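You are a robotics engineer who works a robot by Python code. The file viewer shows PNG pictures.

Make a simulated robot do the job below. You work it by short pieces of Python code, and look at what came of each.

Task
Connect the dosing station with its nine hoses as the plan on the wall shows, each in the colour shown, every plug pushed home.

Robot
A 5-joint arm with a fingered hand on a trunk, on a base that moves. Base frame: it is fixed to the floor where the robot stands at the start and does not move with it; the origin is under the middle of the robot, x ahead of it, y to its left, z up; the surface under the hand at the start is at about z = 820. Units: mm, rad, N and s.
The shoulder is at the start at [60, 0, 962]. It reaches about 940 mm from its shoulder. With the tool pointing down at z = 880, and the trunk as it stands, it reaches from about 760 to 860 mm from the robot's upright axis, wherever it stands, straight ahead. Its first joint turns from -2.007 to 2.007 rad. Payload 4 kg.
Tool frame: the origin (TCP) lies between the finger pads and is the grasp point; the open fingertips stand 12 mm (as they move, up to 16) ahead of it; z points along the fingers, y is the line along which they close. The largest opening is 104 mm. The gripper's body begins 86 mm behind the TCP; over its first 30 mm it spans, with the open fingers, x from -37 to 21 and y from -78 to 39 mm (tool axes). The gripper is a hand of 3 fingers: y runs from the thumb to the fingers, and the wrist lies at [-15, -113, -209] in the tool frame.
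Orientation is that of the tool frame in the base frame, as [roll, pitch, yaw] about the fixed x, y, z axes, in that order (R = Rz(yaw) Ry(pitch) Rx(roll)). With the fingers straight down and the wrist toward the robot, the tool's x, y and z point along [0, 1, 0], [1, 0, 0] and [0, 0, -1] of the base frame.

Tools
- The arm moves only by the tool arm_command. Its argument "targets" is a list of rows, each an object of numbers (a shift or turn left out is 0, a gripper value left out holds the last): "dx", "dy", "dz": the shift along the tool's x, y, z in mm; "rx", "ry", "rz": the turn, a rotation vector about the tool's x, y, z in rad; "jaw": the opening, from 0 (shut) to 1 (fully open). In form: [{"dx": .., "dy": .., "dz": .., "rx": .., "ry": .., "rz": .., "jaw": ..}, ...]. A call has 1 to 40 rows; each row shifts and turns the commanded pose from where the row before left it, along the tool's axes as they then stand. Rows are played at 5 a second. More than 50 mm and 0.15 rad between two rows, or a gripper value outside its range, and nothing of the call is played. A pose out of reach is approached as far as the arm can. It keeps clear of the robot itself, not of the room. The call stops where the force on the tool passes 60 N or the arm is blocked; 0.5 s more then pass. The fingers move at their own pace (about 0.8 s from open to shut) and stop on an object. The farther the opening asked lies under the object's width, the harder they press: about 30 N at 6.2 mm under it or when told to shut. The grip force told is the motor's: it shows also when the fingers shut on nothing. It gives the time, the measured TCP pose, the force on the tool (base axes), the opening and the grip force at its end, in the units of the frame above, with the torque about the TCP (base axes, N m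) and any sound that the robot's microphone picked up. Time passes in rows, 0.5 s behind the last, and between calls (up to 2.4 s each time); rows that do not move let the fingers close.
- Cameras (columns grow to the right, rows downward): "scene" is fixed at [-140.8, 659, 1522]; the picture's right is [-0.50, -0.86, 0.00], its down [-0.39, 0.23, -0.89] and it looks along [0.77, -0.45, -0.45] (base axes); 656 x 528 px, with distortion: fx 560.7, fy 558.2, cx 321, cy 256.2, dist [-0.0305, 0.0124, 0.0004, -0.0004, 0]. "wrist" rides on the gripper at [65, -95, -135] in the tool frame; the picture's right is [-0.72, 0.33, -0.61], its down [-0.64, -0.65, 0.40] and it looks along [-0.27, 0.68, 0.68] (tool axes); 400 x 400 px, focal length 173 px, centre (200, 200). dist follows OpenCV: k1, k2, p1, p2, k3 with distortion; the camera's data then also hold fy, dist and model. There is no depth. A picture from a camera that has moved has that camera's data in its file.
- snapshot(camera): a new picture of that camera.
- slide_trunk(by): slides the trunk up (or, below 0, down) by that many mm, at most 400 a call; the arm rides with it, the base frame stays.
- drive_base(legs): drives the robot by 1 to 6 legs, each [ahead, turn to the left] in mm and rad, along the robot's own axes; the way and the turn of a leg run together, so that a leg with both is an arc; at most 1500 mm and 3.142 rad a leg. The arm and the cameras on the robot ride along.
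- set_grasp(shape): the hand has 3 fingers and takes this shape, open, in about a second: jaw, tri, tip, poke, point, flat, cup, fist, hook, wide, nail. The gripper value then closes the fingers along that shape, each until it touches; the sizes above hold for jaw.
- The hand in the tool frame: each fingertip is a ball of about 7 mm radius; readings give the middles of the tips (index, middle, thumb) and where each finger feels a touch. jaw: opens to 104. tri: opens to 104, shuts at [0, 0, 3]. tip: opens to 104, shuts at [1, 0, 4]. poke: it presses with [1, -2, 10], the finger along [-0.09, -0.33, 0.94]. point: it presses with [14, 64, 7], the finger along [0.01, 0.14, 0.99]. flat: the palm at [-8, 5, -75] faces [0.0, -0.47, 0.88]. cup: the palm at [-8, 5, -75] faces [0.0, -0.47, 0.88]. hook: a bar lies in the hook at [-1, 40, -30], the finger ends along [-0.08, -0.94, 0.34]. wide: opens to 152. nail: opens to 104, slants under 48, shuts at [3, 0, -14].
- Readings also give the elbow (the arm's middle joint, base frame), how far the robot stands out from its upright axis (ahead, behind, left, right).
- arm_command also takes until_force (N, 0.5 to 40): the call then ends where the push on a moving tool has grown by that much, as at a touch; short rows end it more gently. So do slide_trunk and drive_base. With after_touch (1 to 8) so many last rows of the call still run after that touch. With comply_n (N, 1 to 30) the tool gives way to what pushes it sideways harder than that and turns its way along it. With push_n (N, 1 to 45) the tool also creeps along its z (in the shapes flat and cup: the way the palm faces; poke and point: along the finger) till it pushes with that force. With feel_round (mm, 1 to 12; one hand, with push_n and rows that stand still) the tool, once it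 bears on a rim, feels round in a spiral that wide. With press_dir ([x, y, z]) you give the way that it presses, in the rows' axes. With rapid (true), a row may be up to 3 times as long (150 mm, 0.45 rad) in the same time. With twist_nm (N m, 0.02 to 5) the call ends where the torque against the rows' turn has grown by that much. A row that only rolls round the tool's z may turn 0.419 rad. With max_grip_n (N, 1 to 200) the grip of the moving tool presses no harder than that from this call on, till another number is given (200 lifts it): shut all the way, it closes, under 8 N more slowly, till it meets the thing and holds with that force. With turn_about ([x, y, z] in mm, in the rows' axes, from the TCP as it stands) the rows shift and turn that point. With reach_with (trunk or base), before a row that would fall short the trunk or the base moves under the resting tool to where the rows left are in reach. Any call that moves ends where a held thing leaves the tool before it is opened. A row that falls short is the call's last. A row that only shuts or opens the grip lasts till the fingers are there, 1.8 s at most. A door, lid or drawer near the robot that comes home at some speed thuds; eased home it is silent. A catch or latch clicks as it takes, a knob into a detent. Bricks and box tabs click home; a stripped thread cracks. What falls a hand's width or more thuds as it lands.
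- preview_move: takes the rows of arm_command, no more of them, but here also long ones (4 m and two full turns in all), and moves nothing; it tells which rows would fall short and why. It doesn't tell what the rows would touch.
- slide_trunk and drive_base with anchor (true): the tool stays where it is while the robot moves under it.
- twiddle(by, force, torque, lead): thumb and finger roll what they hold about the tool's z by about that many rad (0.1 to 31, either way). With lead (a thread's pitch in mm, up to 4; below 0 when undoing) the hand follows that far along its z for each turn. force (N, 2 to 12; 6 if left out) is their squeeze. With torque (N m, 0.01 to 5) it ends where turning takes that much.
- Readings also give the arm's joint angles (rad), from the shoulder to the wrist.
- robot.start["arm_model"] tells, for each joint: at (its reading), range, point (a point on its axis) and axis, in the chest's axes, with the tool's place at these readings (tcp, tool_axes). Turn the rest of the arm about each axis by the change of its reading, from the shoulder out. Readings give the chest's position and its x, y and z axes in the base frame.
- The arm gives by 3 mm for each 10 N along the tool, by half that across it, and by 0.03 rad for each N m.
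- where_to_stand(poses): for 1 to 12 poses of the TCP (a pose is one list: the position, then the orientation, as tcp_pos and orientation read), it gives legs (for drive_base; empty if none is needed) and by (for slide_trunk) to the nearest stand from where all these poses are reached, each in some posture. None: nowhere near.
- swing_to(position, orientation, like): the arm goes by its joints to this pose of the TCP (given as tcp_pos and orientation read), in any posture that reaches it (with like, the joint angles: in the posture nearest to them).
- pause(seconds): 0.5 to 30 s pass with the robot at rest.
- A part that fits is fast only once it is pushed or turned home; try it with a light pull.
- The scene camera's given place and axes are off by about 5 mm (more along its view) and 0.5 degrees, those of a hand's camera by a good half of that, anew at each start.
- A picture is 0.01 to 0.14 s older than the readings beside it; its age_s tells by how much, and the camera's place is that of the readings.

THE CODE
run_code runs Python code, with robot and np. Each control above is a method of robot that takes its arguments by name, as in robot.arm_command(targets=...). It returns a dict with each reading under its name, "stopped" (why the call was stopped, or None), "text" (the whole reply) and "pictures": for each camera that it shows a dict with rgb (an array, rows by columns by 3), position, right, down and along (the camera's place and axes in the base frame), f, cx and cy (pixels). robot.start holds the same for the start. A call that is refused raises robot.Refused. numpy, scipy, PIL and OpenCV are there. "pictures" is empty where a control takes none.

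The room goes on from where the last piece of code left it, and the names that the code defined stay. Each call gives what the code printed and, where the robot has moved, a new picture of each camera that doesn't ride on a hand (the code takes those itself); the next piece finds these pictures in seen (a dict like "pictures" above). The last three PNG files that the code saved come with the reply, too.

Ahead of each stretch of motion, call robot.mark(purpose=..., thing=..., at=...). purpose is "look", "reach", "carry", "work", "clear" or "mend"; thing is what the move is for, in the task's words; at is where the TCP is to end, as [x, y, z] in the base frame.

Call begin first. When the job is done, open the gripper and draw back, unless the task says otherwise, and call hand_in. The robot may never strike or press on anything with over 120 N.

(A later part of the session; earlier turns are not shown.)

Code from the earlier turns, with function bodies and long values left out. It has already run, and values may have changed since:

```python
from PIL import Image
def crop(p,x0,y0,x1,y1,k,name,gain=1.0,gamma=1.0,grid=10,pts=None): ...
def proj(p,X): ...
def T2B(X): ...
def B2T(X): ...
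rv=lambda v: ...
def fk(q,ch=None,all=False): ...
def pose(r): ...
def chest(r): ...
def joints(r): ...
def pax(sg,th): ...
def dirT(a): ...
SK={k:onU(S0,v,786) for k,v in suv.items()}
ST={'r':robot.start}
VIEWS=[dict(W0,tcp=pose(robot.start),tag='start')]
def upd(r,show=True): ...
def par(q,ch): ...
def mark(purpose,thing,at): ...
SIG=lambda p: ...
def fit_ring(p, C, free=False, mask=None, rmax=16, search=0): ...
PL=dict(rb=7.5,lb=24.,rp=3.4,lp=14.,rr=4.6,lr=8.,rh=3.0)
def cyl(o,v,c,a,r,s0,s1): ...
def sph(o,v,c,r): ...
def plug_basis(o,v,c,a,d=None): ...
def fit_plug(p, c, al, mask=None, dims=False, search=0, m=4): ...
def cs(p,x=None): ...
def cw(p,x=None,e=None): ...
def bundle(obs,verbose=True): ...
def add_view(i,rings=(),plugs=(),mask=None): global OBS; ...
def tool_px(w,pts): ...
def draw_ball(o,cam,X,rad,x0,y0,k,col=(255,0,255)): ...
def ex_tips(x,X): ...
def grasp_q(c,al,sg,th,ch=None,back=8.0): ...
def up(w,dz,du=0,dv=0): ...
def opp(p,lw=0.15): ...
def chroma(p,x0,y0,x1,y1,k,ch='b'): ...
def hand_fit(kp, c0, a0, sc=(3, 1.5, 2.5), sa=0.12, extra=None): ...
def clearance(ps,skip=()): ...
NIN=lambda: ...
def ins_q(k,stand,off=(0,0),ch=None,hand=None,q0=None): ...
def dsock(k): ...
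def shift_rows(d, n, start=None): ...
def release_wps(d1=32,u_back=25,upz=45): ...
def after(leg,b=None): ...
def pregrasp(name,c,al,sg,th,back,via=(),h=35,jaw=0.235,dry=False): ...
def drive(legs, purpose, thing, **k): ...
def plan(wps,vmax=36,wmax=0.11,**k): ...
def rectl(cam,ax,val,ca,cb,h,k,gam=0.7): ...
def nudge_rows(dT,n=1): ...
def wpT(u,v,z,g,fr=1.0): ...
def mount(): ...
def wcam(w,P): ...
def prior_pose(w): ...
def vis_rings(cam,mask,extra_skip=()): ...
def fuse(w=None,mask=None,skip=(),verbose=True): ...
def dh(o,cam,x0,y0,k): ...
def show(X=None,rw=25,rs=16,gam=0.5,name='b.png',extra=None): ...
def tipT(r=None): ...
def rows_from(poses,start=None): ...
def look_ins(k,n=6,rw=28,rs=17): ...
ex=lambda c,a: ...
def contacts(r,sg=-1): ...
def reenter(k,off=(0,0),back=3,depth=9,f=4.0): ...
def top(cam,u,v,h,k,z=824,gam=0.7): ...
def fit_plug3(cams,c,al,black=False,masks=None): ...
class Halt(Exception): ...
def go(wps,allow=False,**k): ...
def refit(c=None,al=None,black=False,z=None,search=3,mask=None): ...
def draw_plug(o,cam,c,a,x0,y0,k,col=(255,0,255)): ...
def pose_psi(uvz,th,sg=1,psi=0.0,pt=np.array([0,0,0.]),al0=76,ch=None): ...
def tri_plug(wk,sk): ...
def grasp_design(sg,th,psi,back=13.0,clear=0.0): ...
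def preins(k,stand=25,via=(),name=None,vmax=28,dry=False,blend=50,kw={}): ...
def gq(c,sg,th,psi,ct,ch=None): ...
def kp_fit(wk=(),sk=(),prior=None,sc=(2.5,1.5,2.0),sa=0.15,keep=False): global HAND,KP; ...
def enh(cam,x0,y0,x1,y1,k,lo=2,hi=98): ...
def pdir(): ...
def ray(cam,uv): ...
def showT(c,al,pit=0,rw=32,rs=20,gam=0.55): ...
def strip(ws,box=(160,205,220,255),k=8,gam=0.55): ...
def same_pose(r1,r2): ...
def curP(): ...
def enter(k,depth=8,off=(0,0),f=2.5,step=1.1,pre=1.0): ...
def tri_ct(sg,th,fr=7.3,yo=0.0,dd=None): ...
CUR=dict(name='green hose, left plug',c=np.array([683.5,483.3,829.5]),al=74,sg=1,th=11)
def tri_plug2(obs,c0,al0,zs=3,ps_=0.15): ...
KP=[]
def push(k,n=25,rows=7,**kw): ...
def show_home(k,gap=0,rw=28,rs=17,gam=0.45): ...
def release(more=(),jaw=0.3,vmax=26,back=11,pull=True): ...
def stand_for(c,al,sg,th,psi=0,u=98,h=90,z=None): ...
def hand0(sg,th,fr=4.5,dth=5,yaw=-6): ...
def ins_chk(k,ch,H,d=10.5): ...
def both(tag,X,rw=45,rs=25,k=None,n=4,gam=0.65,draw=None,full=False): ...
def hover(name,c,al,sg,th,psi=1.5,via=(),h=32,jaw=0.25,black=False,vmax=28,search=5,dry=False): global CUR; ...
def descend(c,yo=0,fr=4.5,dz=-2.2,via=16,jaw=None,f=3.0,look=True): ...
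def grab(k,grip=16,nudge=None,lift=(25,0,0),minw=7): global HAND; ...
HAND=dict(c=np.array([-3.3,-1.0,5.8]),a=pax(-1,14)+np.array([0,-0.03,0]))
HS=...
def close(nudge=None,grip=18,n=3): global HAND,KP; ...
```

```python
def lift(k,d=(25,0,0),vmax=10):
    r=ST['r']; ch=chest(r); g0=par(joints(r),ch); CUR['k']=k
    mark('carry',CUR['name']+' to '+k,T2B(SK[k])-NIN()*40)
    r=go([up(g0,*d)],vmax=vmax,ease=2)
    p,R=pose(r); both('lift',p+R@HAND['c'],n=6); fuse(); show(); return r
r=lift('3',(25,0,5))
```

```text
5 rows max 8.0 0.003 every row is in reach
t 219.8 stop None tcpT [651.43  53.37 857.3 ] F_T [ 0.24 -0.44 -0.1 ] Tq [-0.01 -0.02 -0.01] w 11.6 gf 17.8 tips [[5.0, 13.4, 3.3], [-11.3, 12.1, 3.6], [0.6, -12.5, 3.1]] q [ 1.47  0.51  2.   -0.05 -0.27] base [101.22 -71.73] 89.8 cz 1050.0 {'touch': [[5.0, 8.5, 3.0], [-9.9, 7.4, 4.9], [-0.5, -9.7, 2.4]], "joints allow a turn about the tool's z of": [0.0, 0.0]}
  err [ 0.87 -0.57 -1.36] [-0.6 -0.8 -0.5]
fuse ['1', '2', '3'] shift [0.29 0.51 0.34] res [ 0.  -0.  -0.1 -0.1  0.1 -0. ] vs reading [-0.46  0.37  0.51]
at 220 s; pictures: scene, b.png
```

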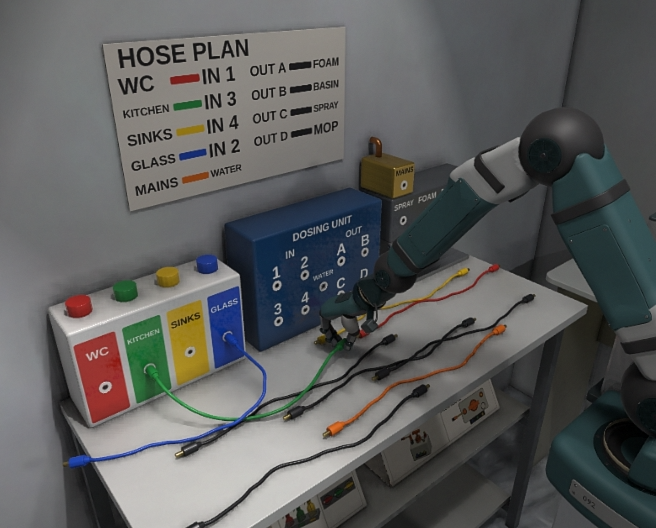

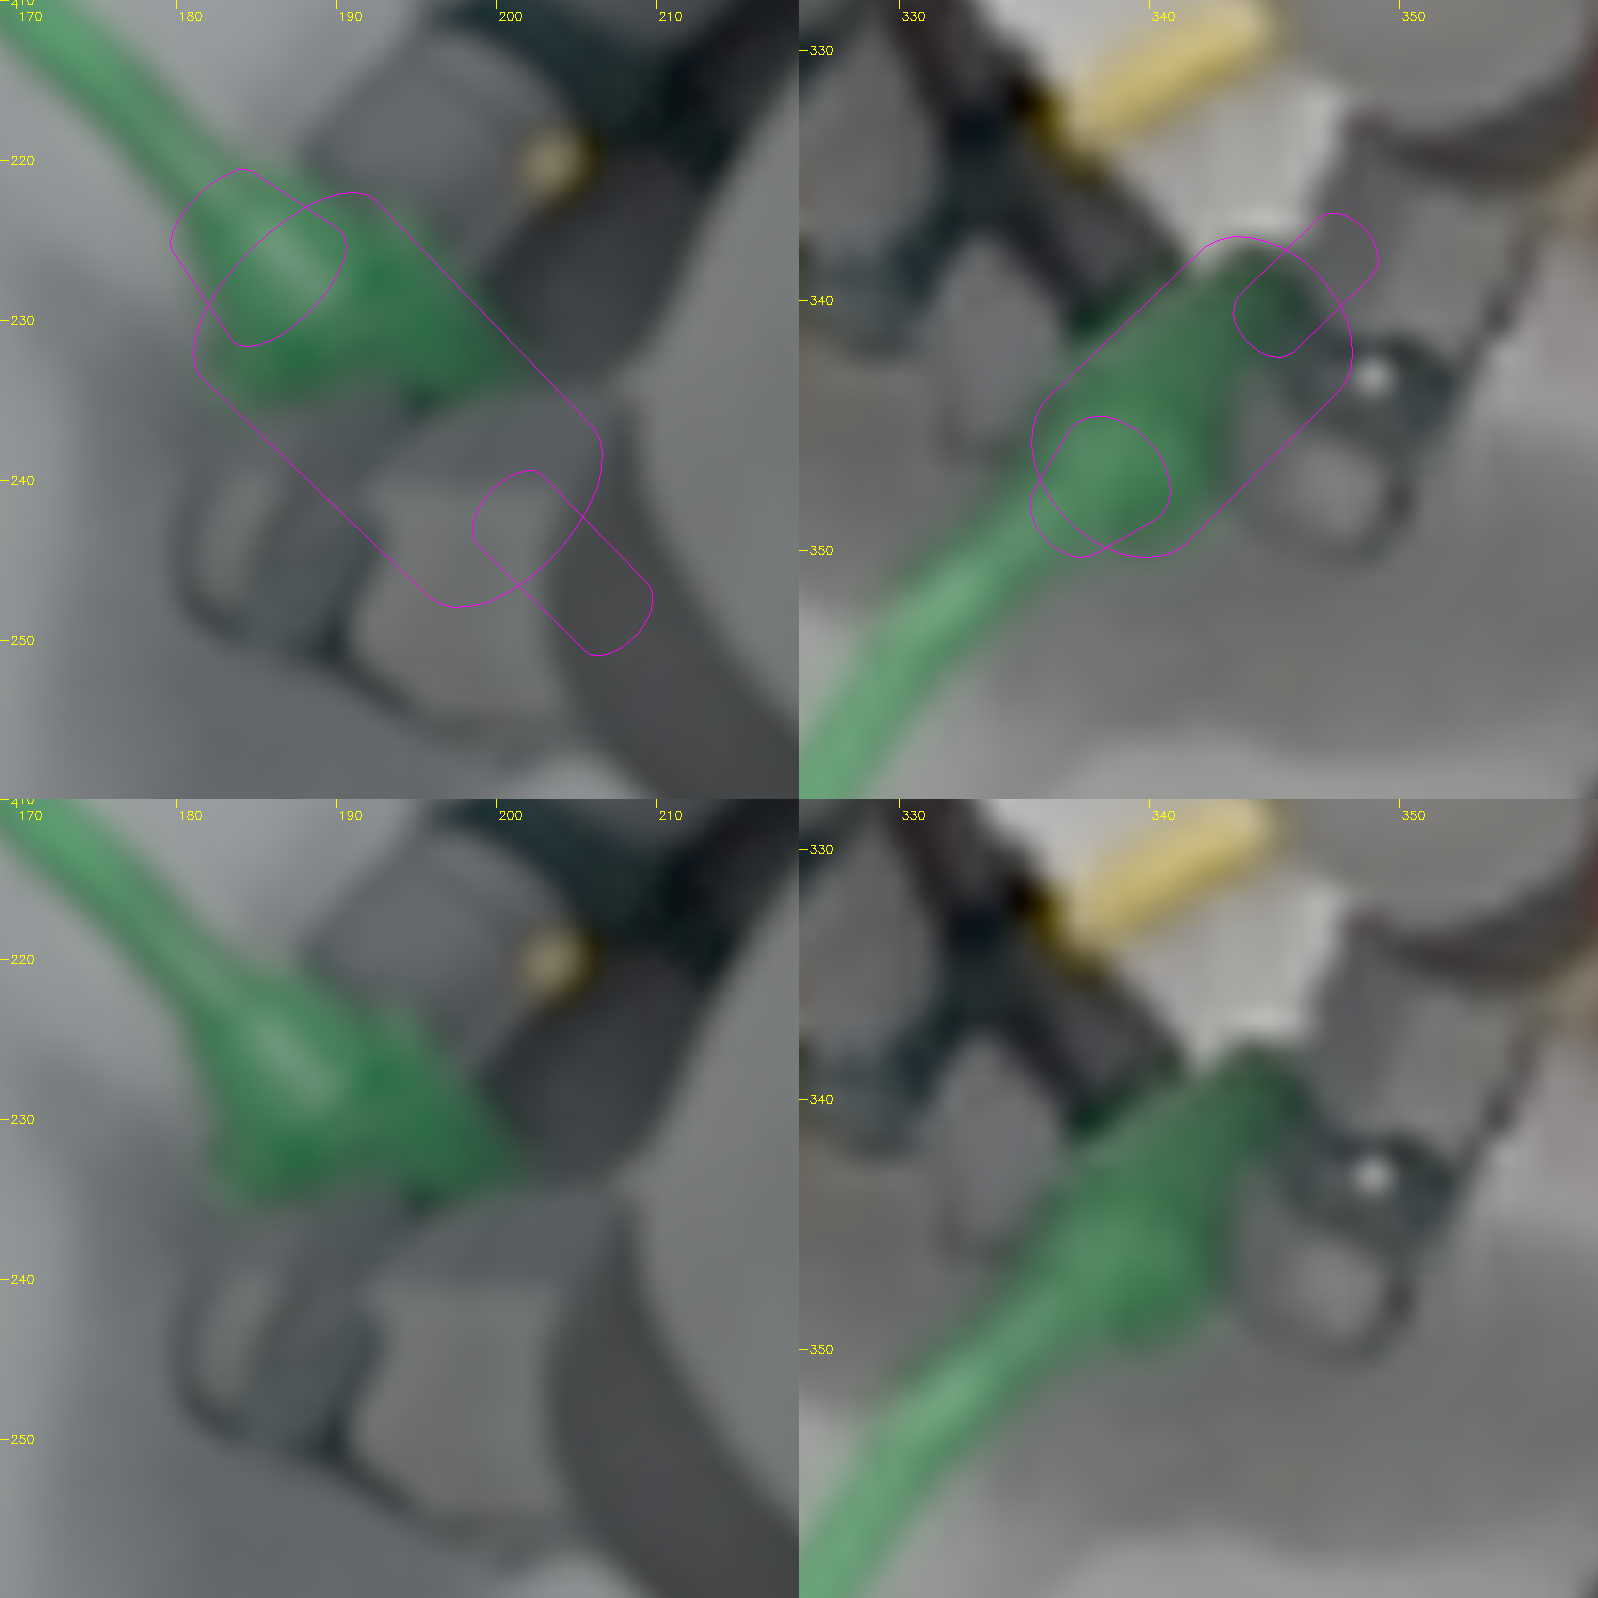

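```python
HAND=dict(c=np.array([-4.3,-0.3,5.0]),a=pax(-1,11))
for st in (20,0,-6):
    q=ins_q('3',st); print(st,q,clearance([fk(q,chest(ST['r']))]))
qs,ps=preins('3',18,via=[lambda g:wpT(690,100,888,g,0.65)],vmax=22,dry=True)
print(np.array([B2T(p) for p,R in ps]).round(0))
```

```text
20 [ 1.3   0.86  1.17  0.95 -1.41] {}
0 [ 1.31  0.93  1.05  1.01 -1.42] {'can': (18.8, 7), 'dos': (10.1, 54)}
-6 [ 1.31  0.95  1.01  1.03 -1.42] {'can': (13.1, 7), 'dos': (4.1, 54)}
[ 1.3   0.86  1.16  0.96 -1.41] [719.17 125.08 883.62]
15 clear {'dos': (28.1, 54)} home {'can': (5.9, 7), 'dos': (-3.0, 54)}
[[651.  54. 858.]
 [654.  57. 861.]
 [659.  62. 864.]
 [664.  68. 868.]
 [668.  74. 871.]
 [673.  80. 875.]
 [679.  86. 879.]
 [684.  92. 882.]
 [689.  98. 884.]
 [695. 104. 885.]
 [701. 110. 886.]
 [708. 115. 885.]
 [714. 121. 884.]
 [718. 124. 884.]
 [719. 125. 884.]]
at 220 s; pictures: none, as the robot has not moved
```

```python
r=preins('3',18,via=[lambda g:wpT(690,100,888,g,0.65)],vmax=22)
```

```text
[ 1.3   0.86  1.16  0.96 -1.41] [719.17 125.08 883.62]
15 clear {'dos': (28.1, 54)} home {'can': (5.9, 7), 'dos': (-3.0, 54)}
15 rows max 8.9 0.114 every row is in reach
t 223.3 stop None tcpT [718.79 125.01 883.3 ] F_T [-0.1   0.02 -1.  ] Tq [ 0.07 -0.01 -0.02] w 11.7 gf 17.6 tips [[5.0, 13.4, 3.3], [-11.3, 12.1, 3.6], [0.8, -13.5, 2.5]] q [ 1.31  0.86  1.18  0.95 -1.41] base [101.22 -71.73] 89.8 cz 1050.0 {'touch': [[5.3, 9.4, 2.6], [-9.7, 7.4, 4.9], [-0.8, -9.3, 2.8]], "joints allow a turn about the tool's z of": [0.0, -0.349]}
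  err [-0.38 -0.07 -0.32] [ 1.  -2.   1.7]
(array([749.96, 122.29, 880.19]), array([-0.23,  0.12])) [768.33 122.2  880.45]
fuse ['WC', 'SINKS', '1', '4'] shift [-0.67  1.41 -0.69] res [ 0.  -0.  -0.   0.   0.  -0.1 -0.  -0.1] vs reading [-1.26  0.9  -0.2 ]
tip-socket [-19.63   0.98  -0.43] [-0.25  0.17]
at 223 s; pictures: scene, b.png
```

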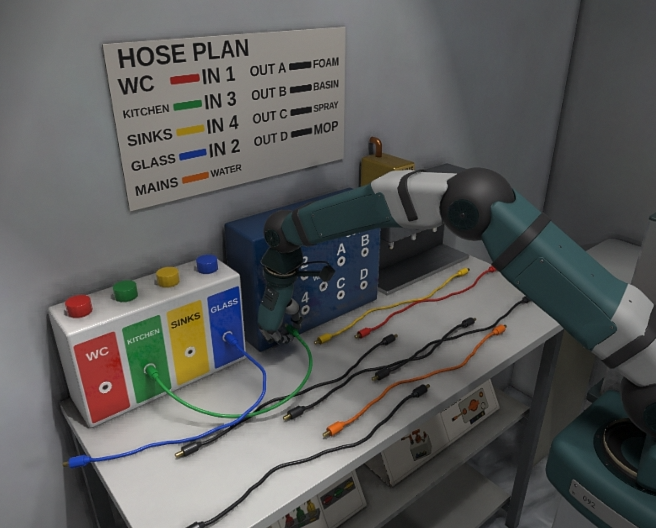

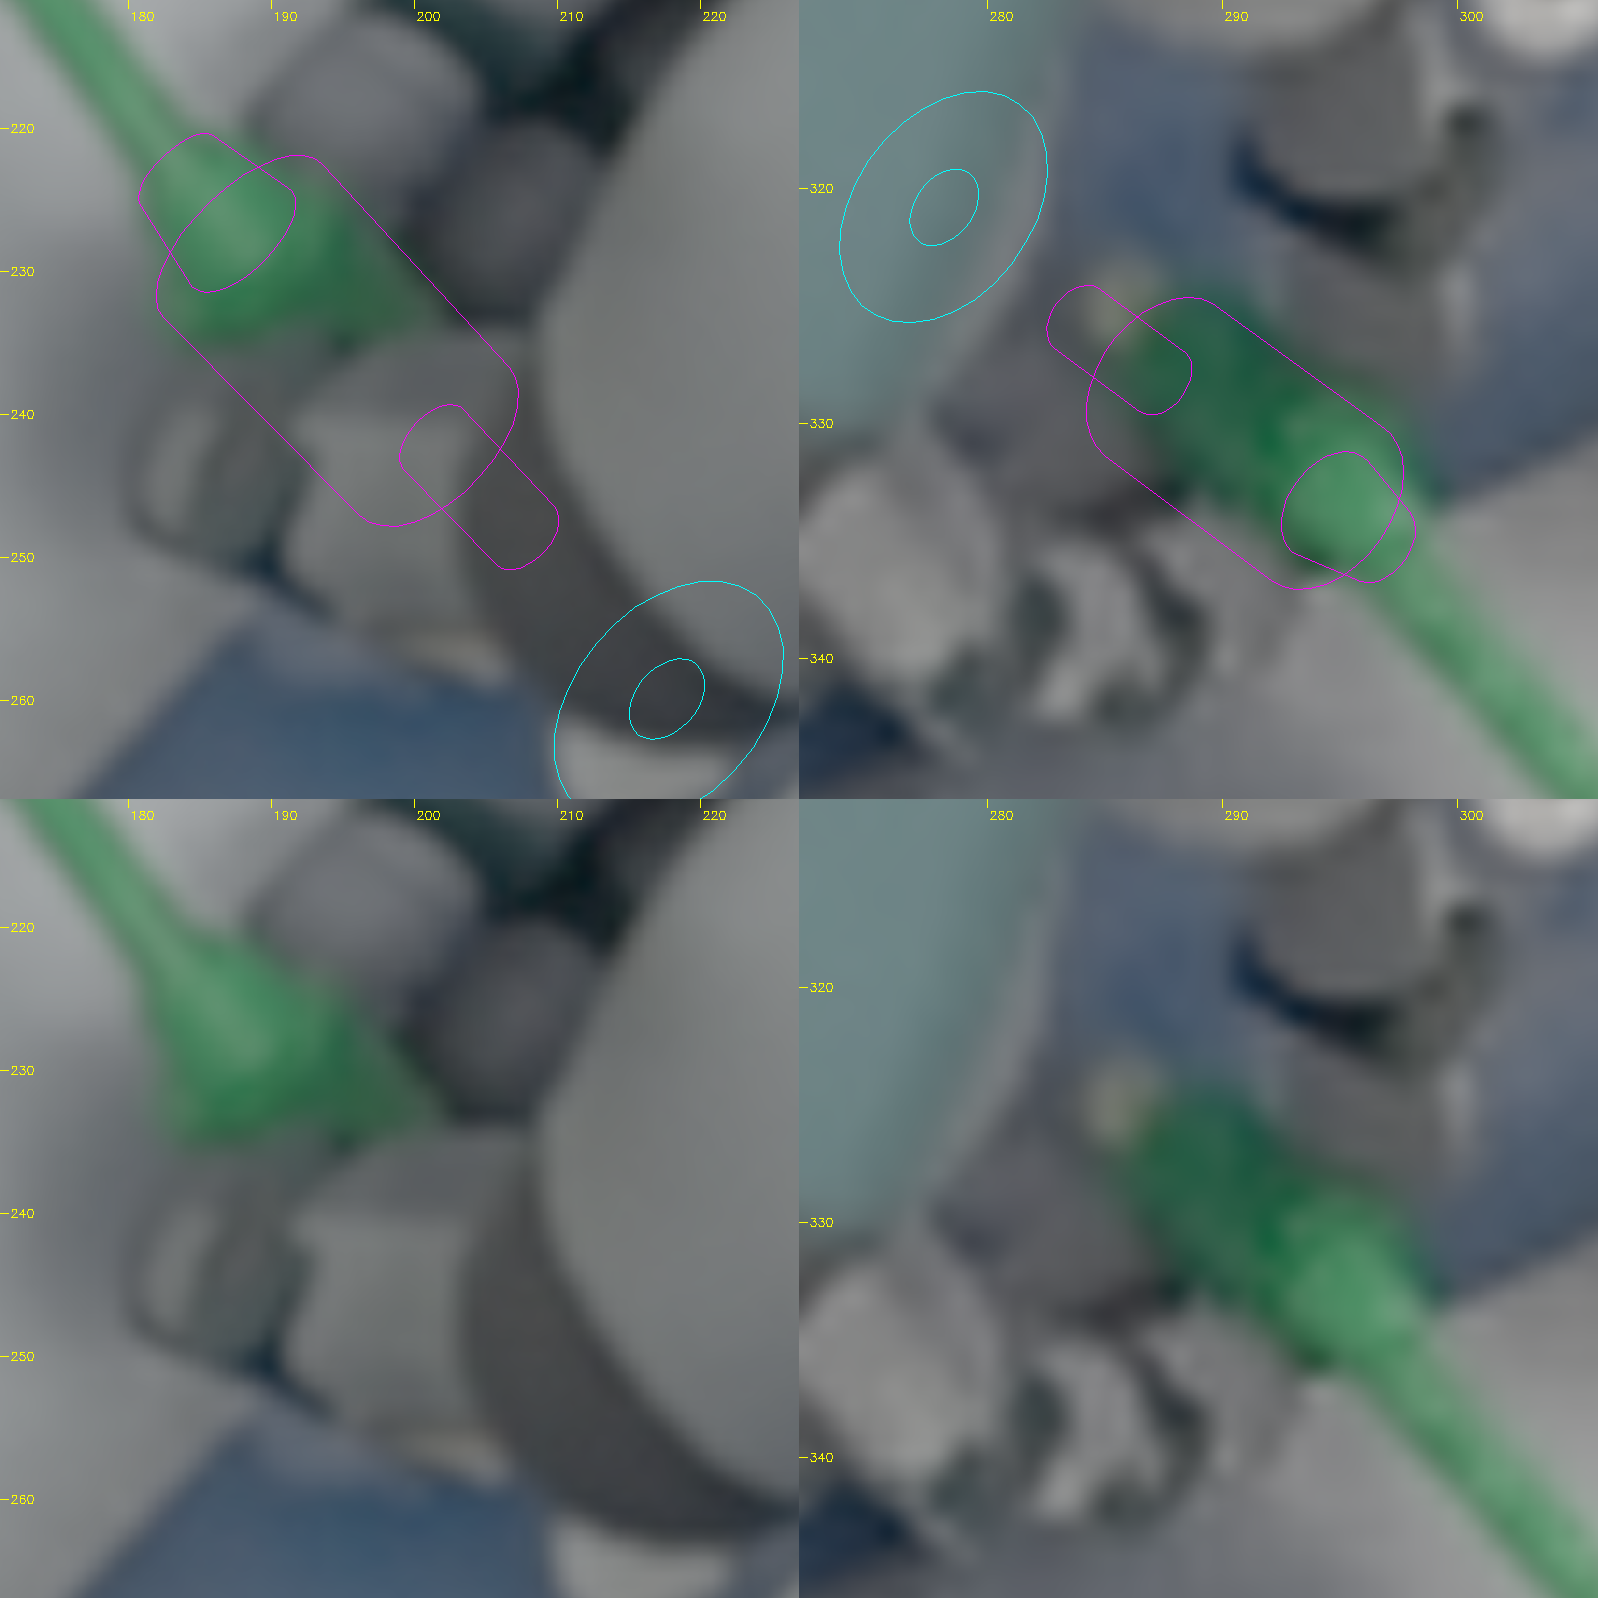

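```python
def showc(col,X=None,rw=22,rs=13,name='b.png',k=None,n=0):
    p,R=curP(); X=p+R@(HAND['c']+3*HAND['a']) if X is None else X; out=[]
    cv={'g':[-.5,1,-.5],'y':[.5,.5,-1],'r':[1,-.5,-.5],'b':[-.5,-.5,1],'o':[1,0,-1]}[col]
    for cam,r_ in((wcam(ST['W'],(p,R)),rw),(cs(ST['S']),rs)):
        c=proj(cam,X)[0].round(); kk=400/r_; x0,y0=int(c[0]-r_),int(c[1]-r_)
        I=cam['rgb'].astype(float); G=(I@np.array(cv))/(I.mean(2)+12); Y=(I@np.array([.8,.2,-1]))/(I.mean(2)+12)
        g=G[y0:y0+2*r_,x0:x0+2*r_]; hi=np.percentile(g,99)
        im=np.stack([np.clip(Y/0.3,0,1)*255,np.clip(G/hi,0,1)*255,I.mean(2)*1.2],-1)
        o=crop(dict(rgb=im),x0,y0,x0+2*r_,y0+2*r_,kk,None,gamma=1.0,grid=5); o2=crop(cam,x0,y0,x0+2*r_,y0+2*r_,kk,None,gamma=0.5,gain=1.3,grid=5)
        dh(o,cam,x0,y0,kk)
        if k: dsock(k)(o,cam,x0,y0,kk)
        out.append(np.vstack([o[:799,:799],o2[:799,:799]]))
    Image.fromarray(np.hstack(out)).save(name)
both('pre3',T2B(SK['3']),n=12); fuse(); showc('g',k='3')
P=curP()
for s_ in (24.3,12,-12,-19.5): print(s_,proj(wcam(ST['W'],P),P[0]+P[1]@(HAND['c']+s_*HAND['a'])),proj(cs(ST['S']),P[0]+P[1]@(HAND['c']+s_*HAND['a'])))
print(PL)
```

```text
fuse ['WC', 'SINKS', '1', '4'] shift [-0.68  1.41 -0.69] res [ 0.  -0.1 -0.   0.   0.  -0.1 -0.  -0.1] vs reading [-1.26  0.89 -0.2 ]
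24.3 [[207.65 248.33]] [[283.85 325.57]]
12 [[201.28 241.67]] [[287.4  328.19]]
-12 [[187.88 227.65]] [[294.49 333.43]]
-19.5 [[183.4  222.96]] [[296.74 335.1 ]]
{'rb': 8.0, 'lb': 24.0, 'rp': 3.2, 'lp': 12.5, 'rr': 4.6, 'lr': 7.5, 'rh': 2.5}
at 223 s; pictures: b.png
```

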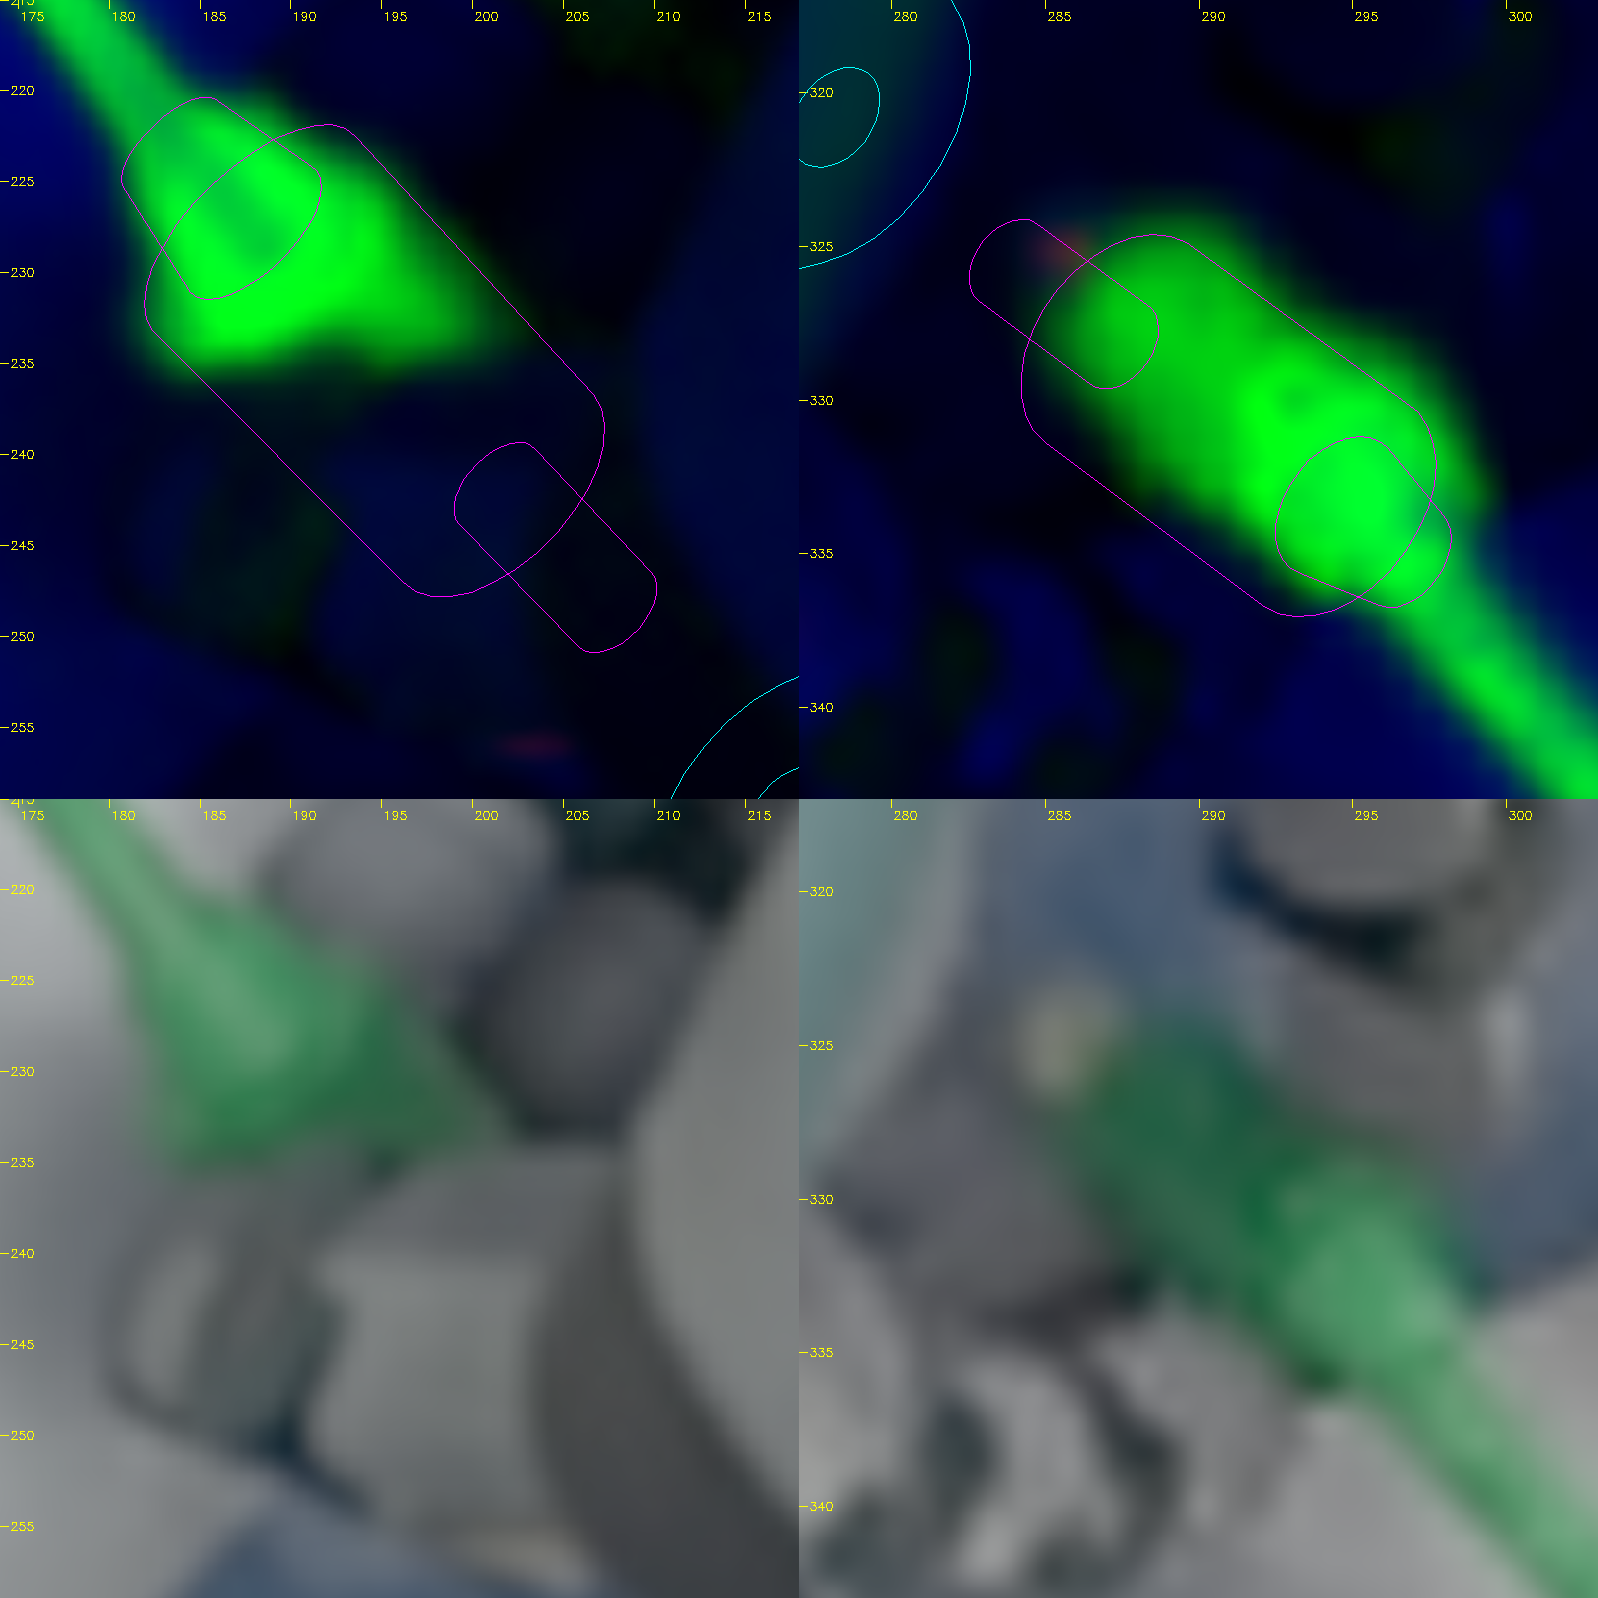

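```python
H0=dict(HAND)
sk=[(21.5,(285.3,324.8),0.4),(12,(288.3,327.3),0.5),(-12,(295.2,332.7),0.5),(-19.5,(297.2,335.0),0.6)]
wk=[(-12,(188.2,227.7),0.8),(-19.5,(183.7,222.3),0.7)]
print('without'); kp_fit(wk,sk,prior=H0); print(tipT()[0]-SK['3'],tipT()[1])
print('with'); kp_fit(wk+[(21.3,(203.5,253.9),0.8)],sk,prior=H0); print(tipT()[0]-SK['3'],tipT()[1])
showc('g',k='3')
print(B2T(curP()[1].T))
```

```text
without
c [-3.75 -1.66  3.64] a [-0.98 -0.05  0.18] theta 10.2 yaw -3.1 tip [-29.3   -3.07   8.26] res [-0.4 -0.3 -0.3  0.3  0.1  0.6 -0.7 -0.  -1.   0.8 -0.6 -0.1  1. ] sd [0.72 0.37 0.88 0.03 0.03]
tips in plug axes (s,y,out): [[-9.5, 14.6, 1.2], [6.7, 14.1, -1.4], [-4.0, -12.1, -0.3]]
[-20.48  -0.39   2.44] [-2.37  2.57]
with
c [-5.24 -1.93  6.46] a [-0.97 -0.13  0.2 ] theta 11.7 yaw -7.7 tip [-30.46  -5.43  11.73] res [-0.3  1.2  0.4  1.4  1.1 -3.9  2.2 -0.5  0.3 -0.5 -1.7  1.4 -1.6  0.7  1.3] sd [0.62 0.36 0.73 0.02 0.03]
tips in plug axes (s,y,out): [[-12.6, 13.7, -1.0], [3.4, 14.6, -4.0], [-5.1, -12.4, -2.6]]
[-18.69  -4.15   1.19] [-7.05  3.95]
[[-0.98 -0.11 -0.16]
 [ 0.01  0.82 -0.57]
 [ 0.19 -0.56 -0.8 ]]
at 223 s; pictures: b.png
```

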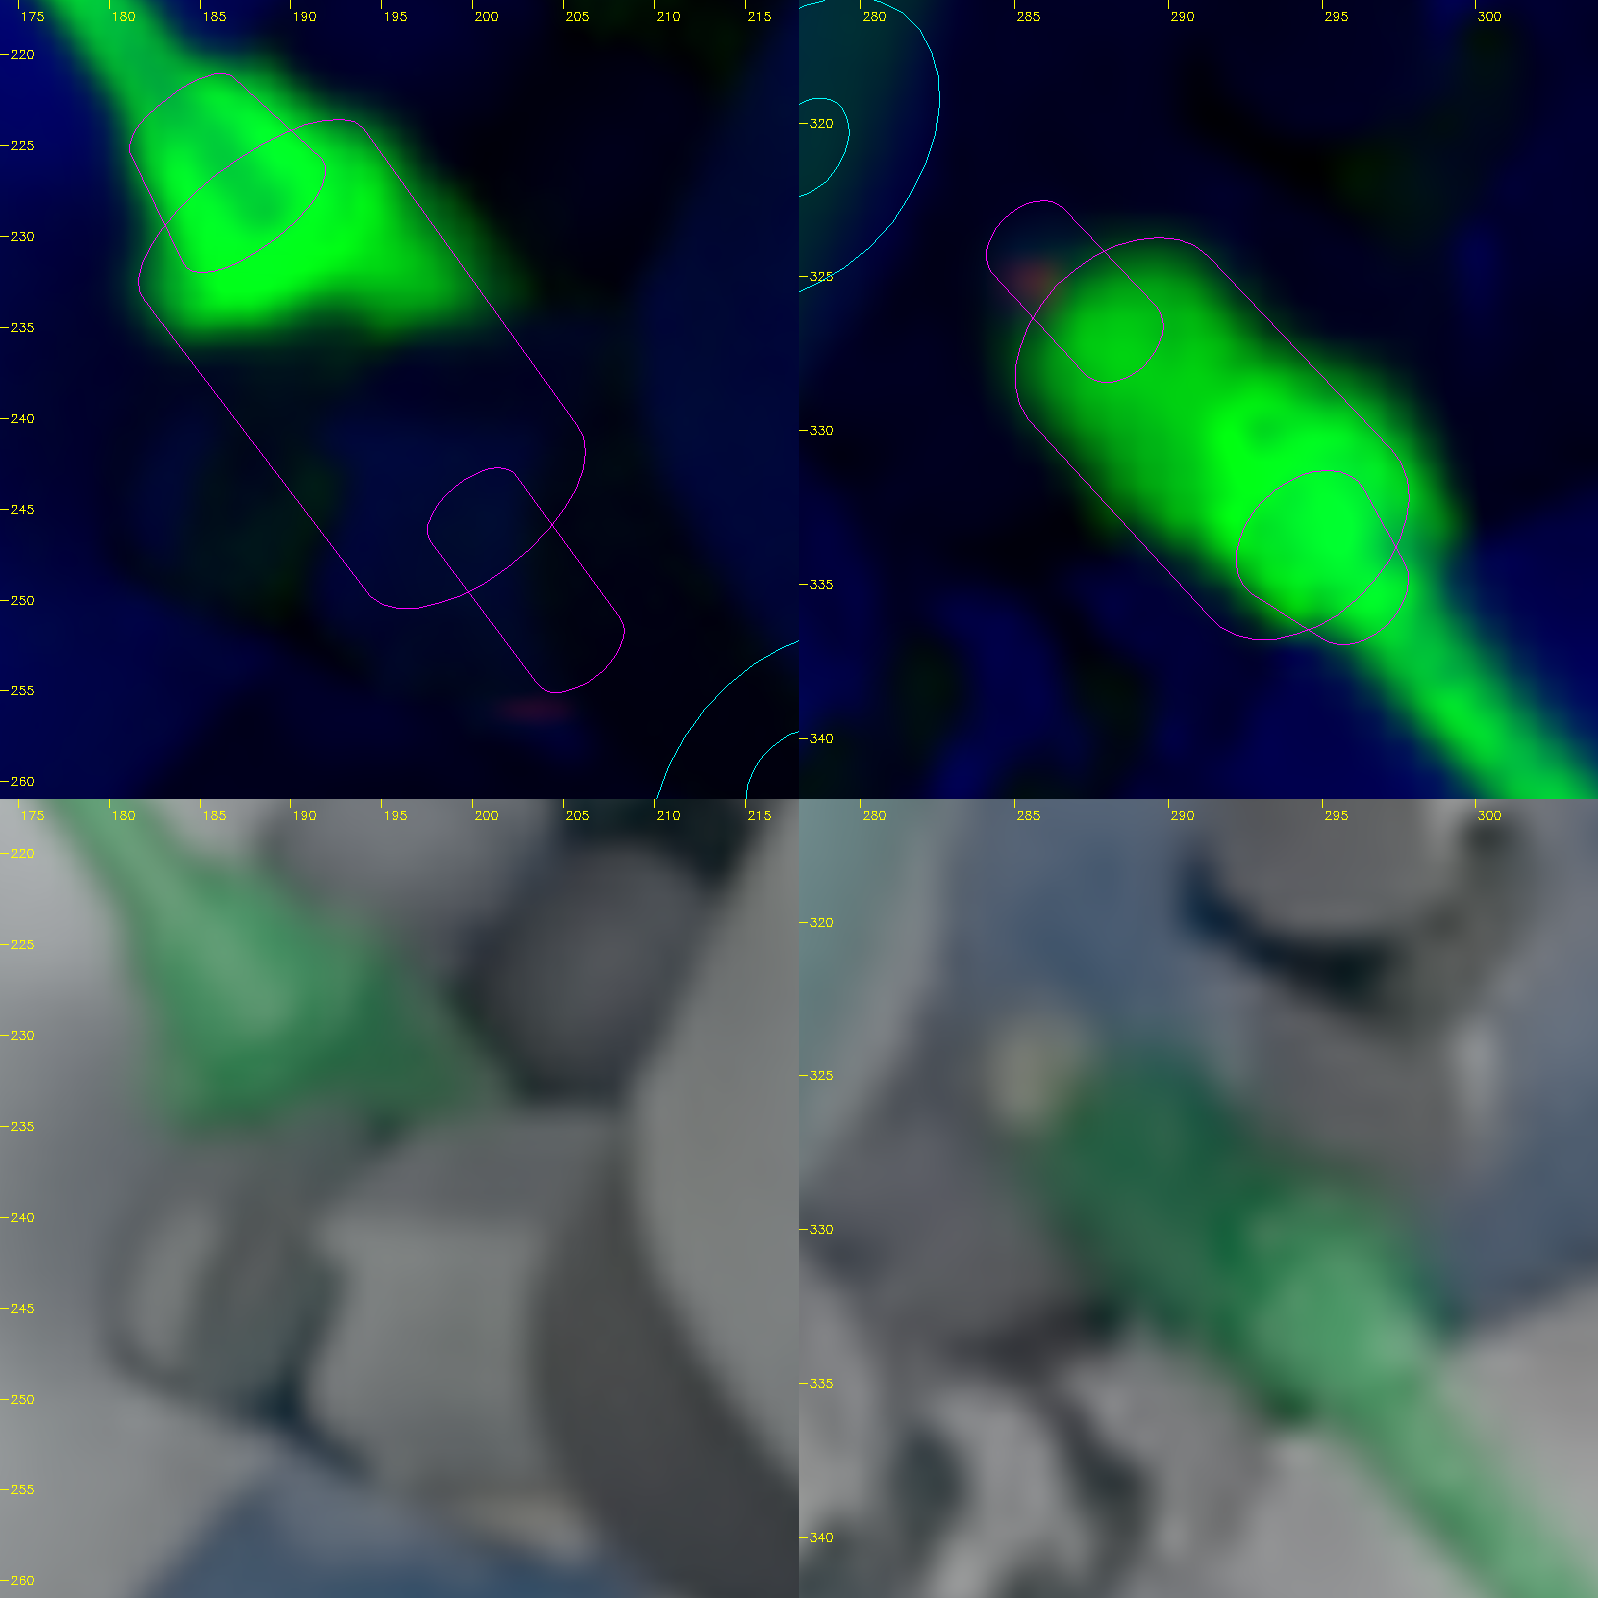

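```python
for i,w in enumerate(VIEWS): print(i,w['tag'],w['read']['t'],w['read']['shape'],w['read']['width'],B2T(w['tcp'][0]).round(0),round(w['read']['joint angles'][-1],2))
```

```text
Traceback (most recent call last):
  File "code141", line 1, in <module>
    for i,w in enumerate(VIEWS): print(i,w['tag'],w['read']['t'],w['read']['shape'],w['read']['width'],B2T(w['tcp'][0]).round(0),round(w['read']['joint angles'][-1],2))
                                                  ~^^^^^^^^
KeyError: 'read'
at 223 s; pictures: none, as the robot has not moved
```

```python
for i,w in enumerate(VIEWS):
    if w.get('read'): print(i,w['tag'],w['read']['t'],w['read']['shape'],w['read']['width'],B2T(w['tcp'][0]).round(0),round(w['read']['joint angles'][-1],2))
```

```text
1 hover0 2.5 jaw 28.9 [ 640.   59. 1010.] -0.1
2 hover1 11.5 jaw 28.9 [ 639.   66. 1011.] -0.19
3 hover2 16.4 jaw 28.9 [ 641.   63. 1010.] -0.51
4 pre_bR 19.2 jaw 21.2 [680.  41. 866.] -0.42
5 at_bR 21.5 jaw 21.7 [680.  43. 834.] -0.41
6 grip_bR 23.8 jaw 7.4 [682.  43. 835.] -0.41
7 lift_bR 26.1 jaw 7.5 [676.  52. 893.] -0.41
8 pre_GLASS 29.8 jaw 7.5 [706. 243. 896.] -1.68
9 ins_GLASS 32.5 jaw 7.5 [737. 245. 896.] -1.68
10 ins_GLASS2 37.8 jaw 7.5 [741. 245. 897.] -1.68
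11 ins_GLASS3 41.6 jaw 7.6 [746. 245. 898.] -1.68
12 pull_GLASS 44.5 jaw 7.3 [745. 245. 899.] -1.68
13 after_GLASS 48.7 jaw 32.8 [649. 225. 990.] -1.0
14 pre green hose, right plug 53.4 jaw 24.1 [ 652. -148.  870.] -0.41
15 at green hose, right plug 55.6 jaw 24.1 [ 651. -145.  834.] -0.4
16 lift gR 59.0 jaw 7.0 [ 650. -147.  923.] -0.41
17 pre 3 63.1 jaw 6.3 [708. 124. 885.] -1.65
18 pre 3 65.8 jaw 4.5 [734. 128. 885.] -1.6
19 pre 3 68.5 jaw 2.2 [734. 127. 888.] -1.66
20 fell 69.6 jaw 0.3 [724. 126. 889.] -1.66
21 tip open 77.8 tip 103.1 [649. 379. 950.] 0.55
22 pre green hose, left plug 79.3 tip 23.6 [658. 379. 863.] 0.57
23 at gL 82.1 tip 20.5 [647. 381. 836.] 0.57
24 grip gL 84.4 tip 5.9 [647. 383. 836.] 0.5
25 slip gL 85.6 tip 0.0 [649. 381. 860.] 0.54
26 swept 92.5 nail 94.7 [650. 383. 888.] 0.54
27 nail 94.8 nail 31.6 [657. 411. 858.] 0.53
28 pre gL2 97.2 tip 23.1 [654. 379. 856.] 0.49
29 grip gL2 100.7 tip 7.0 [654. 379. 833.] 0.53
30 lift 102.6 tip 6.4 [653. 376. 868.] 0.53
31 pre KITCHEN 107.5 tip 7.5 [722. 399. 900.] 2.03
32 chk 107.5 tip 7.5 [722. 399. 900.] 2.03
33 pre green L 121.1 tri 29.3 [693. 459. 868.] 0.29
34 down green L 123.2 tri 29.4 [693. 460. 832.] 0.29
35 closed green L 125.1 tri 11.6 [692. 460. 833.] 0.29
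36 lift 126.6 tri 9.9 [693. 461. 864.] 0.29
37 pre KITCHEN 130.7 tri 9.9 [723. 405. 895.] 1.79
38 pre KITCHEN 132.9 tri 8.2 [741. 404. 896.] 1.85
39 pre KITCHEN 141.4 tri 0.2 [750. 403. 896.] 1.85
40 x 141.4 tri 0.2 [750. 403. 896.] 1.85
41 cage down 145.9 tri 0.1 [713. 428. 847.] 0.28
42 set down 148.4 tri 25.5 [712. 429. 837.] 0.29
43 swept 149.9 tri 25.5 [687. 436. 836.] 0.29
44 at green L 152.1 tri 25.6 [710. 457. 833.] 0.28
45 closed green L 153.6 tri 9.8 [710. 459. 835.] 0.29
46 lift 157.5 tri 6.8 [708. 461. 856.] 0.29
47 pause 156.5 tri 6.5 [708. 461. 855.] 0.29
48 pause 157.5 tri 6.8 [708. 461. 855.] 0.29
49 pre KITCHEN 160.7 tri 7.5 [726. 398. 900.] 1.49
50 pre KITCHEN 162.2 tri 0.0 [731. 397. 900.] 1.53
51 chk 162.2 tri 0.0 [731. 397. 900.] 1.53
52 pre green L 167.1 jaw 28.3 [685. 480. 868.] 0.31
53 down green L 169.1 jaw 28.3 [683. 481. 835.] 0.31
54 closed green L 170.9 jaw 11.0 [681. 482. 835.] 0.31
55 lift 172.2 jaw 11.0 [683. 477. 857.] 0.31
56 pre KITCHEN 175.9 jaw 11.0 [726. 401. 900.] 1.57
57 re 175.9 jaw 11.0 [726. 401. 900.] 1.57
58 pre KITCHEN 182.6 jaw 11.5 [758. 400. 900.] 1.7
59 behind 192.0 jaw 0.1 [727. 401. 900.] 1.7
60 behind 192.0 jaw 0.1 [727. 401. 900.] 1.7
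61 pushed 194.9 jaw 0.1 [739. 399. 898.] 1.7
62 after KITCHEN 200.0 jaw 32.4 [658. 375. 973.] 0.6
63 pre green hose, free plug 205.5 jaw 25.1 [653.  41. 867.] -0.38
64 down 207.6 jaw 25.2 [652.  44. 833.] -0.38
65 closed 208.5 jaw 12.6 [653.  46. 834.] -0.37
66 closed 209.6 jaw 11.4 [652.  46. 833.] -0.38
67 lost 210.9 jaw 0.2 [658.  54. 862.] -0.47
68 pre green hose, free plug 215.1 jaw 26.6 [652.  50. 864.] -0.26
69 down 217.3 jaw 26.5 [652.  49. 833.] -0.27
70 closed 218.4 jaw 12.1 [652.  49. 833.] -0.27
71 lift 219.8 jaw 11.6 [651.  53. 857.] -0.27
72 pre 3 223.3 jaw 11.7 [719. 125. 883.] -1.41
73 pre3 223.3 jaw 11.7 [719. 125. 883.] -1.41
at 223 s; pictures: none, as the robot has not moved
```

```python
strip([VIEWS[i] for i in (8,17,18,20)],box=(170,210,225,270),k=8); a=np.array(Image.open('c.png'))
strip([VIEWS[i] for i in (56,70,71,73)],box=(170,210,225,270),k=8); b=np.array(Image.open('c.png'))
Image.fromarray(np.vstack([a,b])).save('c.png')
```

```text
at 223 s; pictures: c.png
```

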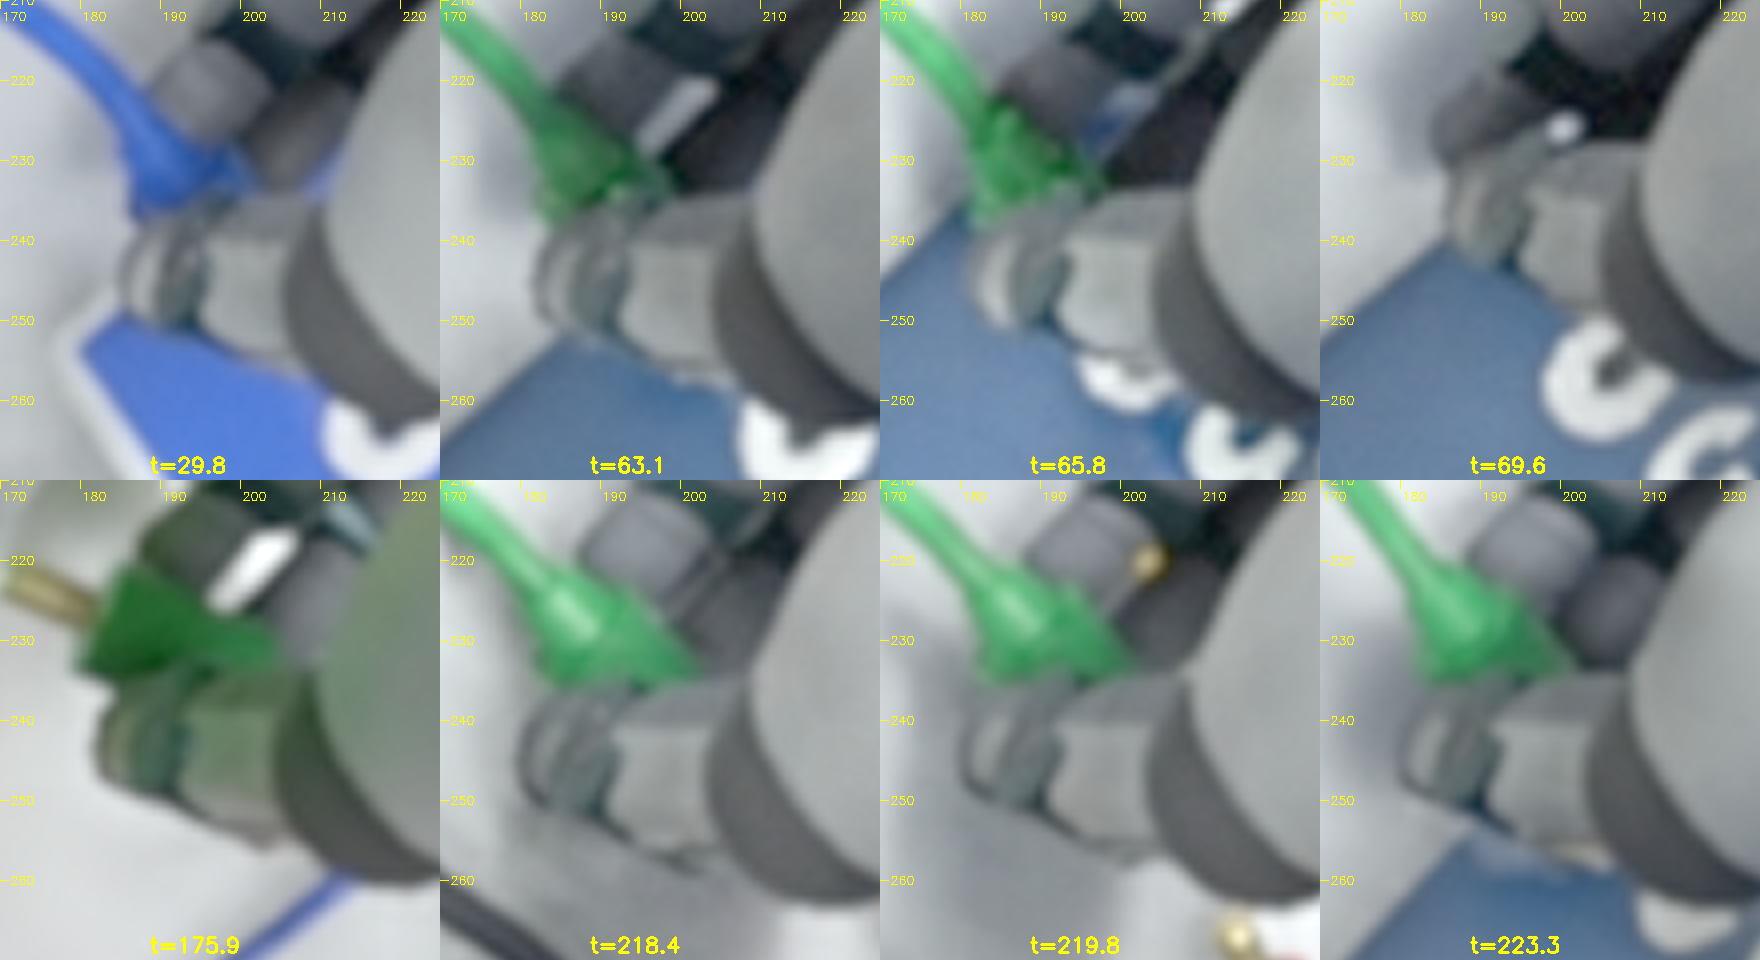

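```python
kp_fit(wk,sk,prior=H0); HT=dict(HAND)
def tilted(H,dth):
    tip=H['c']+26*H['a']; a=rv(np.array([0,-np.sign(H['a'][0])*np.radians(dth),0]))@H['a']; return dict(c=tip-26*a,a=a)
for d in (0,4,5,6,7):
    H=tilted(HT,d); print(d,np.degrees(np.arcsin(H['a'][2])).round(1),[clearance([fk(ins_q('3',st,hand=H),chest(ST['r']))]) for st in (-10,)])
w=ST['W']; crop(w,0,0,400,400,2.0,'a.png',gamma=0.7,grid=50)
s=cs(ST['S']); p,R=curP(); pts=proj(s,p+HS[:,:3]@R.T); crop(s,235,195,345,350,7,'b.png',gamma=0.6,pts=pts);
```

```text
c [-3.75 -1.66  3.64] a [-0.98 -0.05  0.18] theta 10.2 yaw -3.1 tip [-29.3   -3.07   8.26] res [-0.4 -0.3 -0.3  0.3  0.1  0.6 -0.7 -0.  -1.   0.8 -0.6 -0.1  1. ] sd [0.72 0.37 0.88 0.03 0.03]
tips in plug axes (s,y,out): [[-9.5, 14.6, 1.2], [6.7, 14.1, -1.4], [-4.0, -12.1, -0.3]]
0 10.2 [{'can': (9.0, 7), 'dos': (-3.0, 53)}]
4 14.2 [{'can': (14.5, 7), 'dos': (1.0, 1)}]
5 15.2 [{'can': (15.9, 7), 'dos': (1.0, 1)}]
6 16.2 [{'can': (17.2, 7), 'dos': (1.0, 1)}]
7 17.2 [{'can': (18.6, 7), 'dos': (1.0, 1)}]
at 223 s; pictures: a.png, b.png
```

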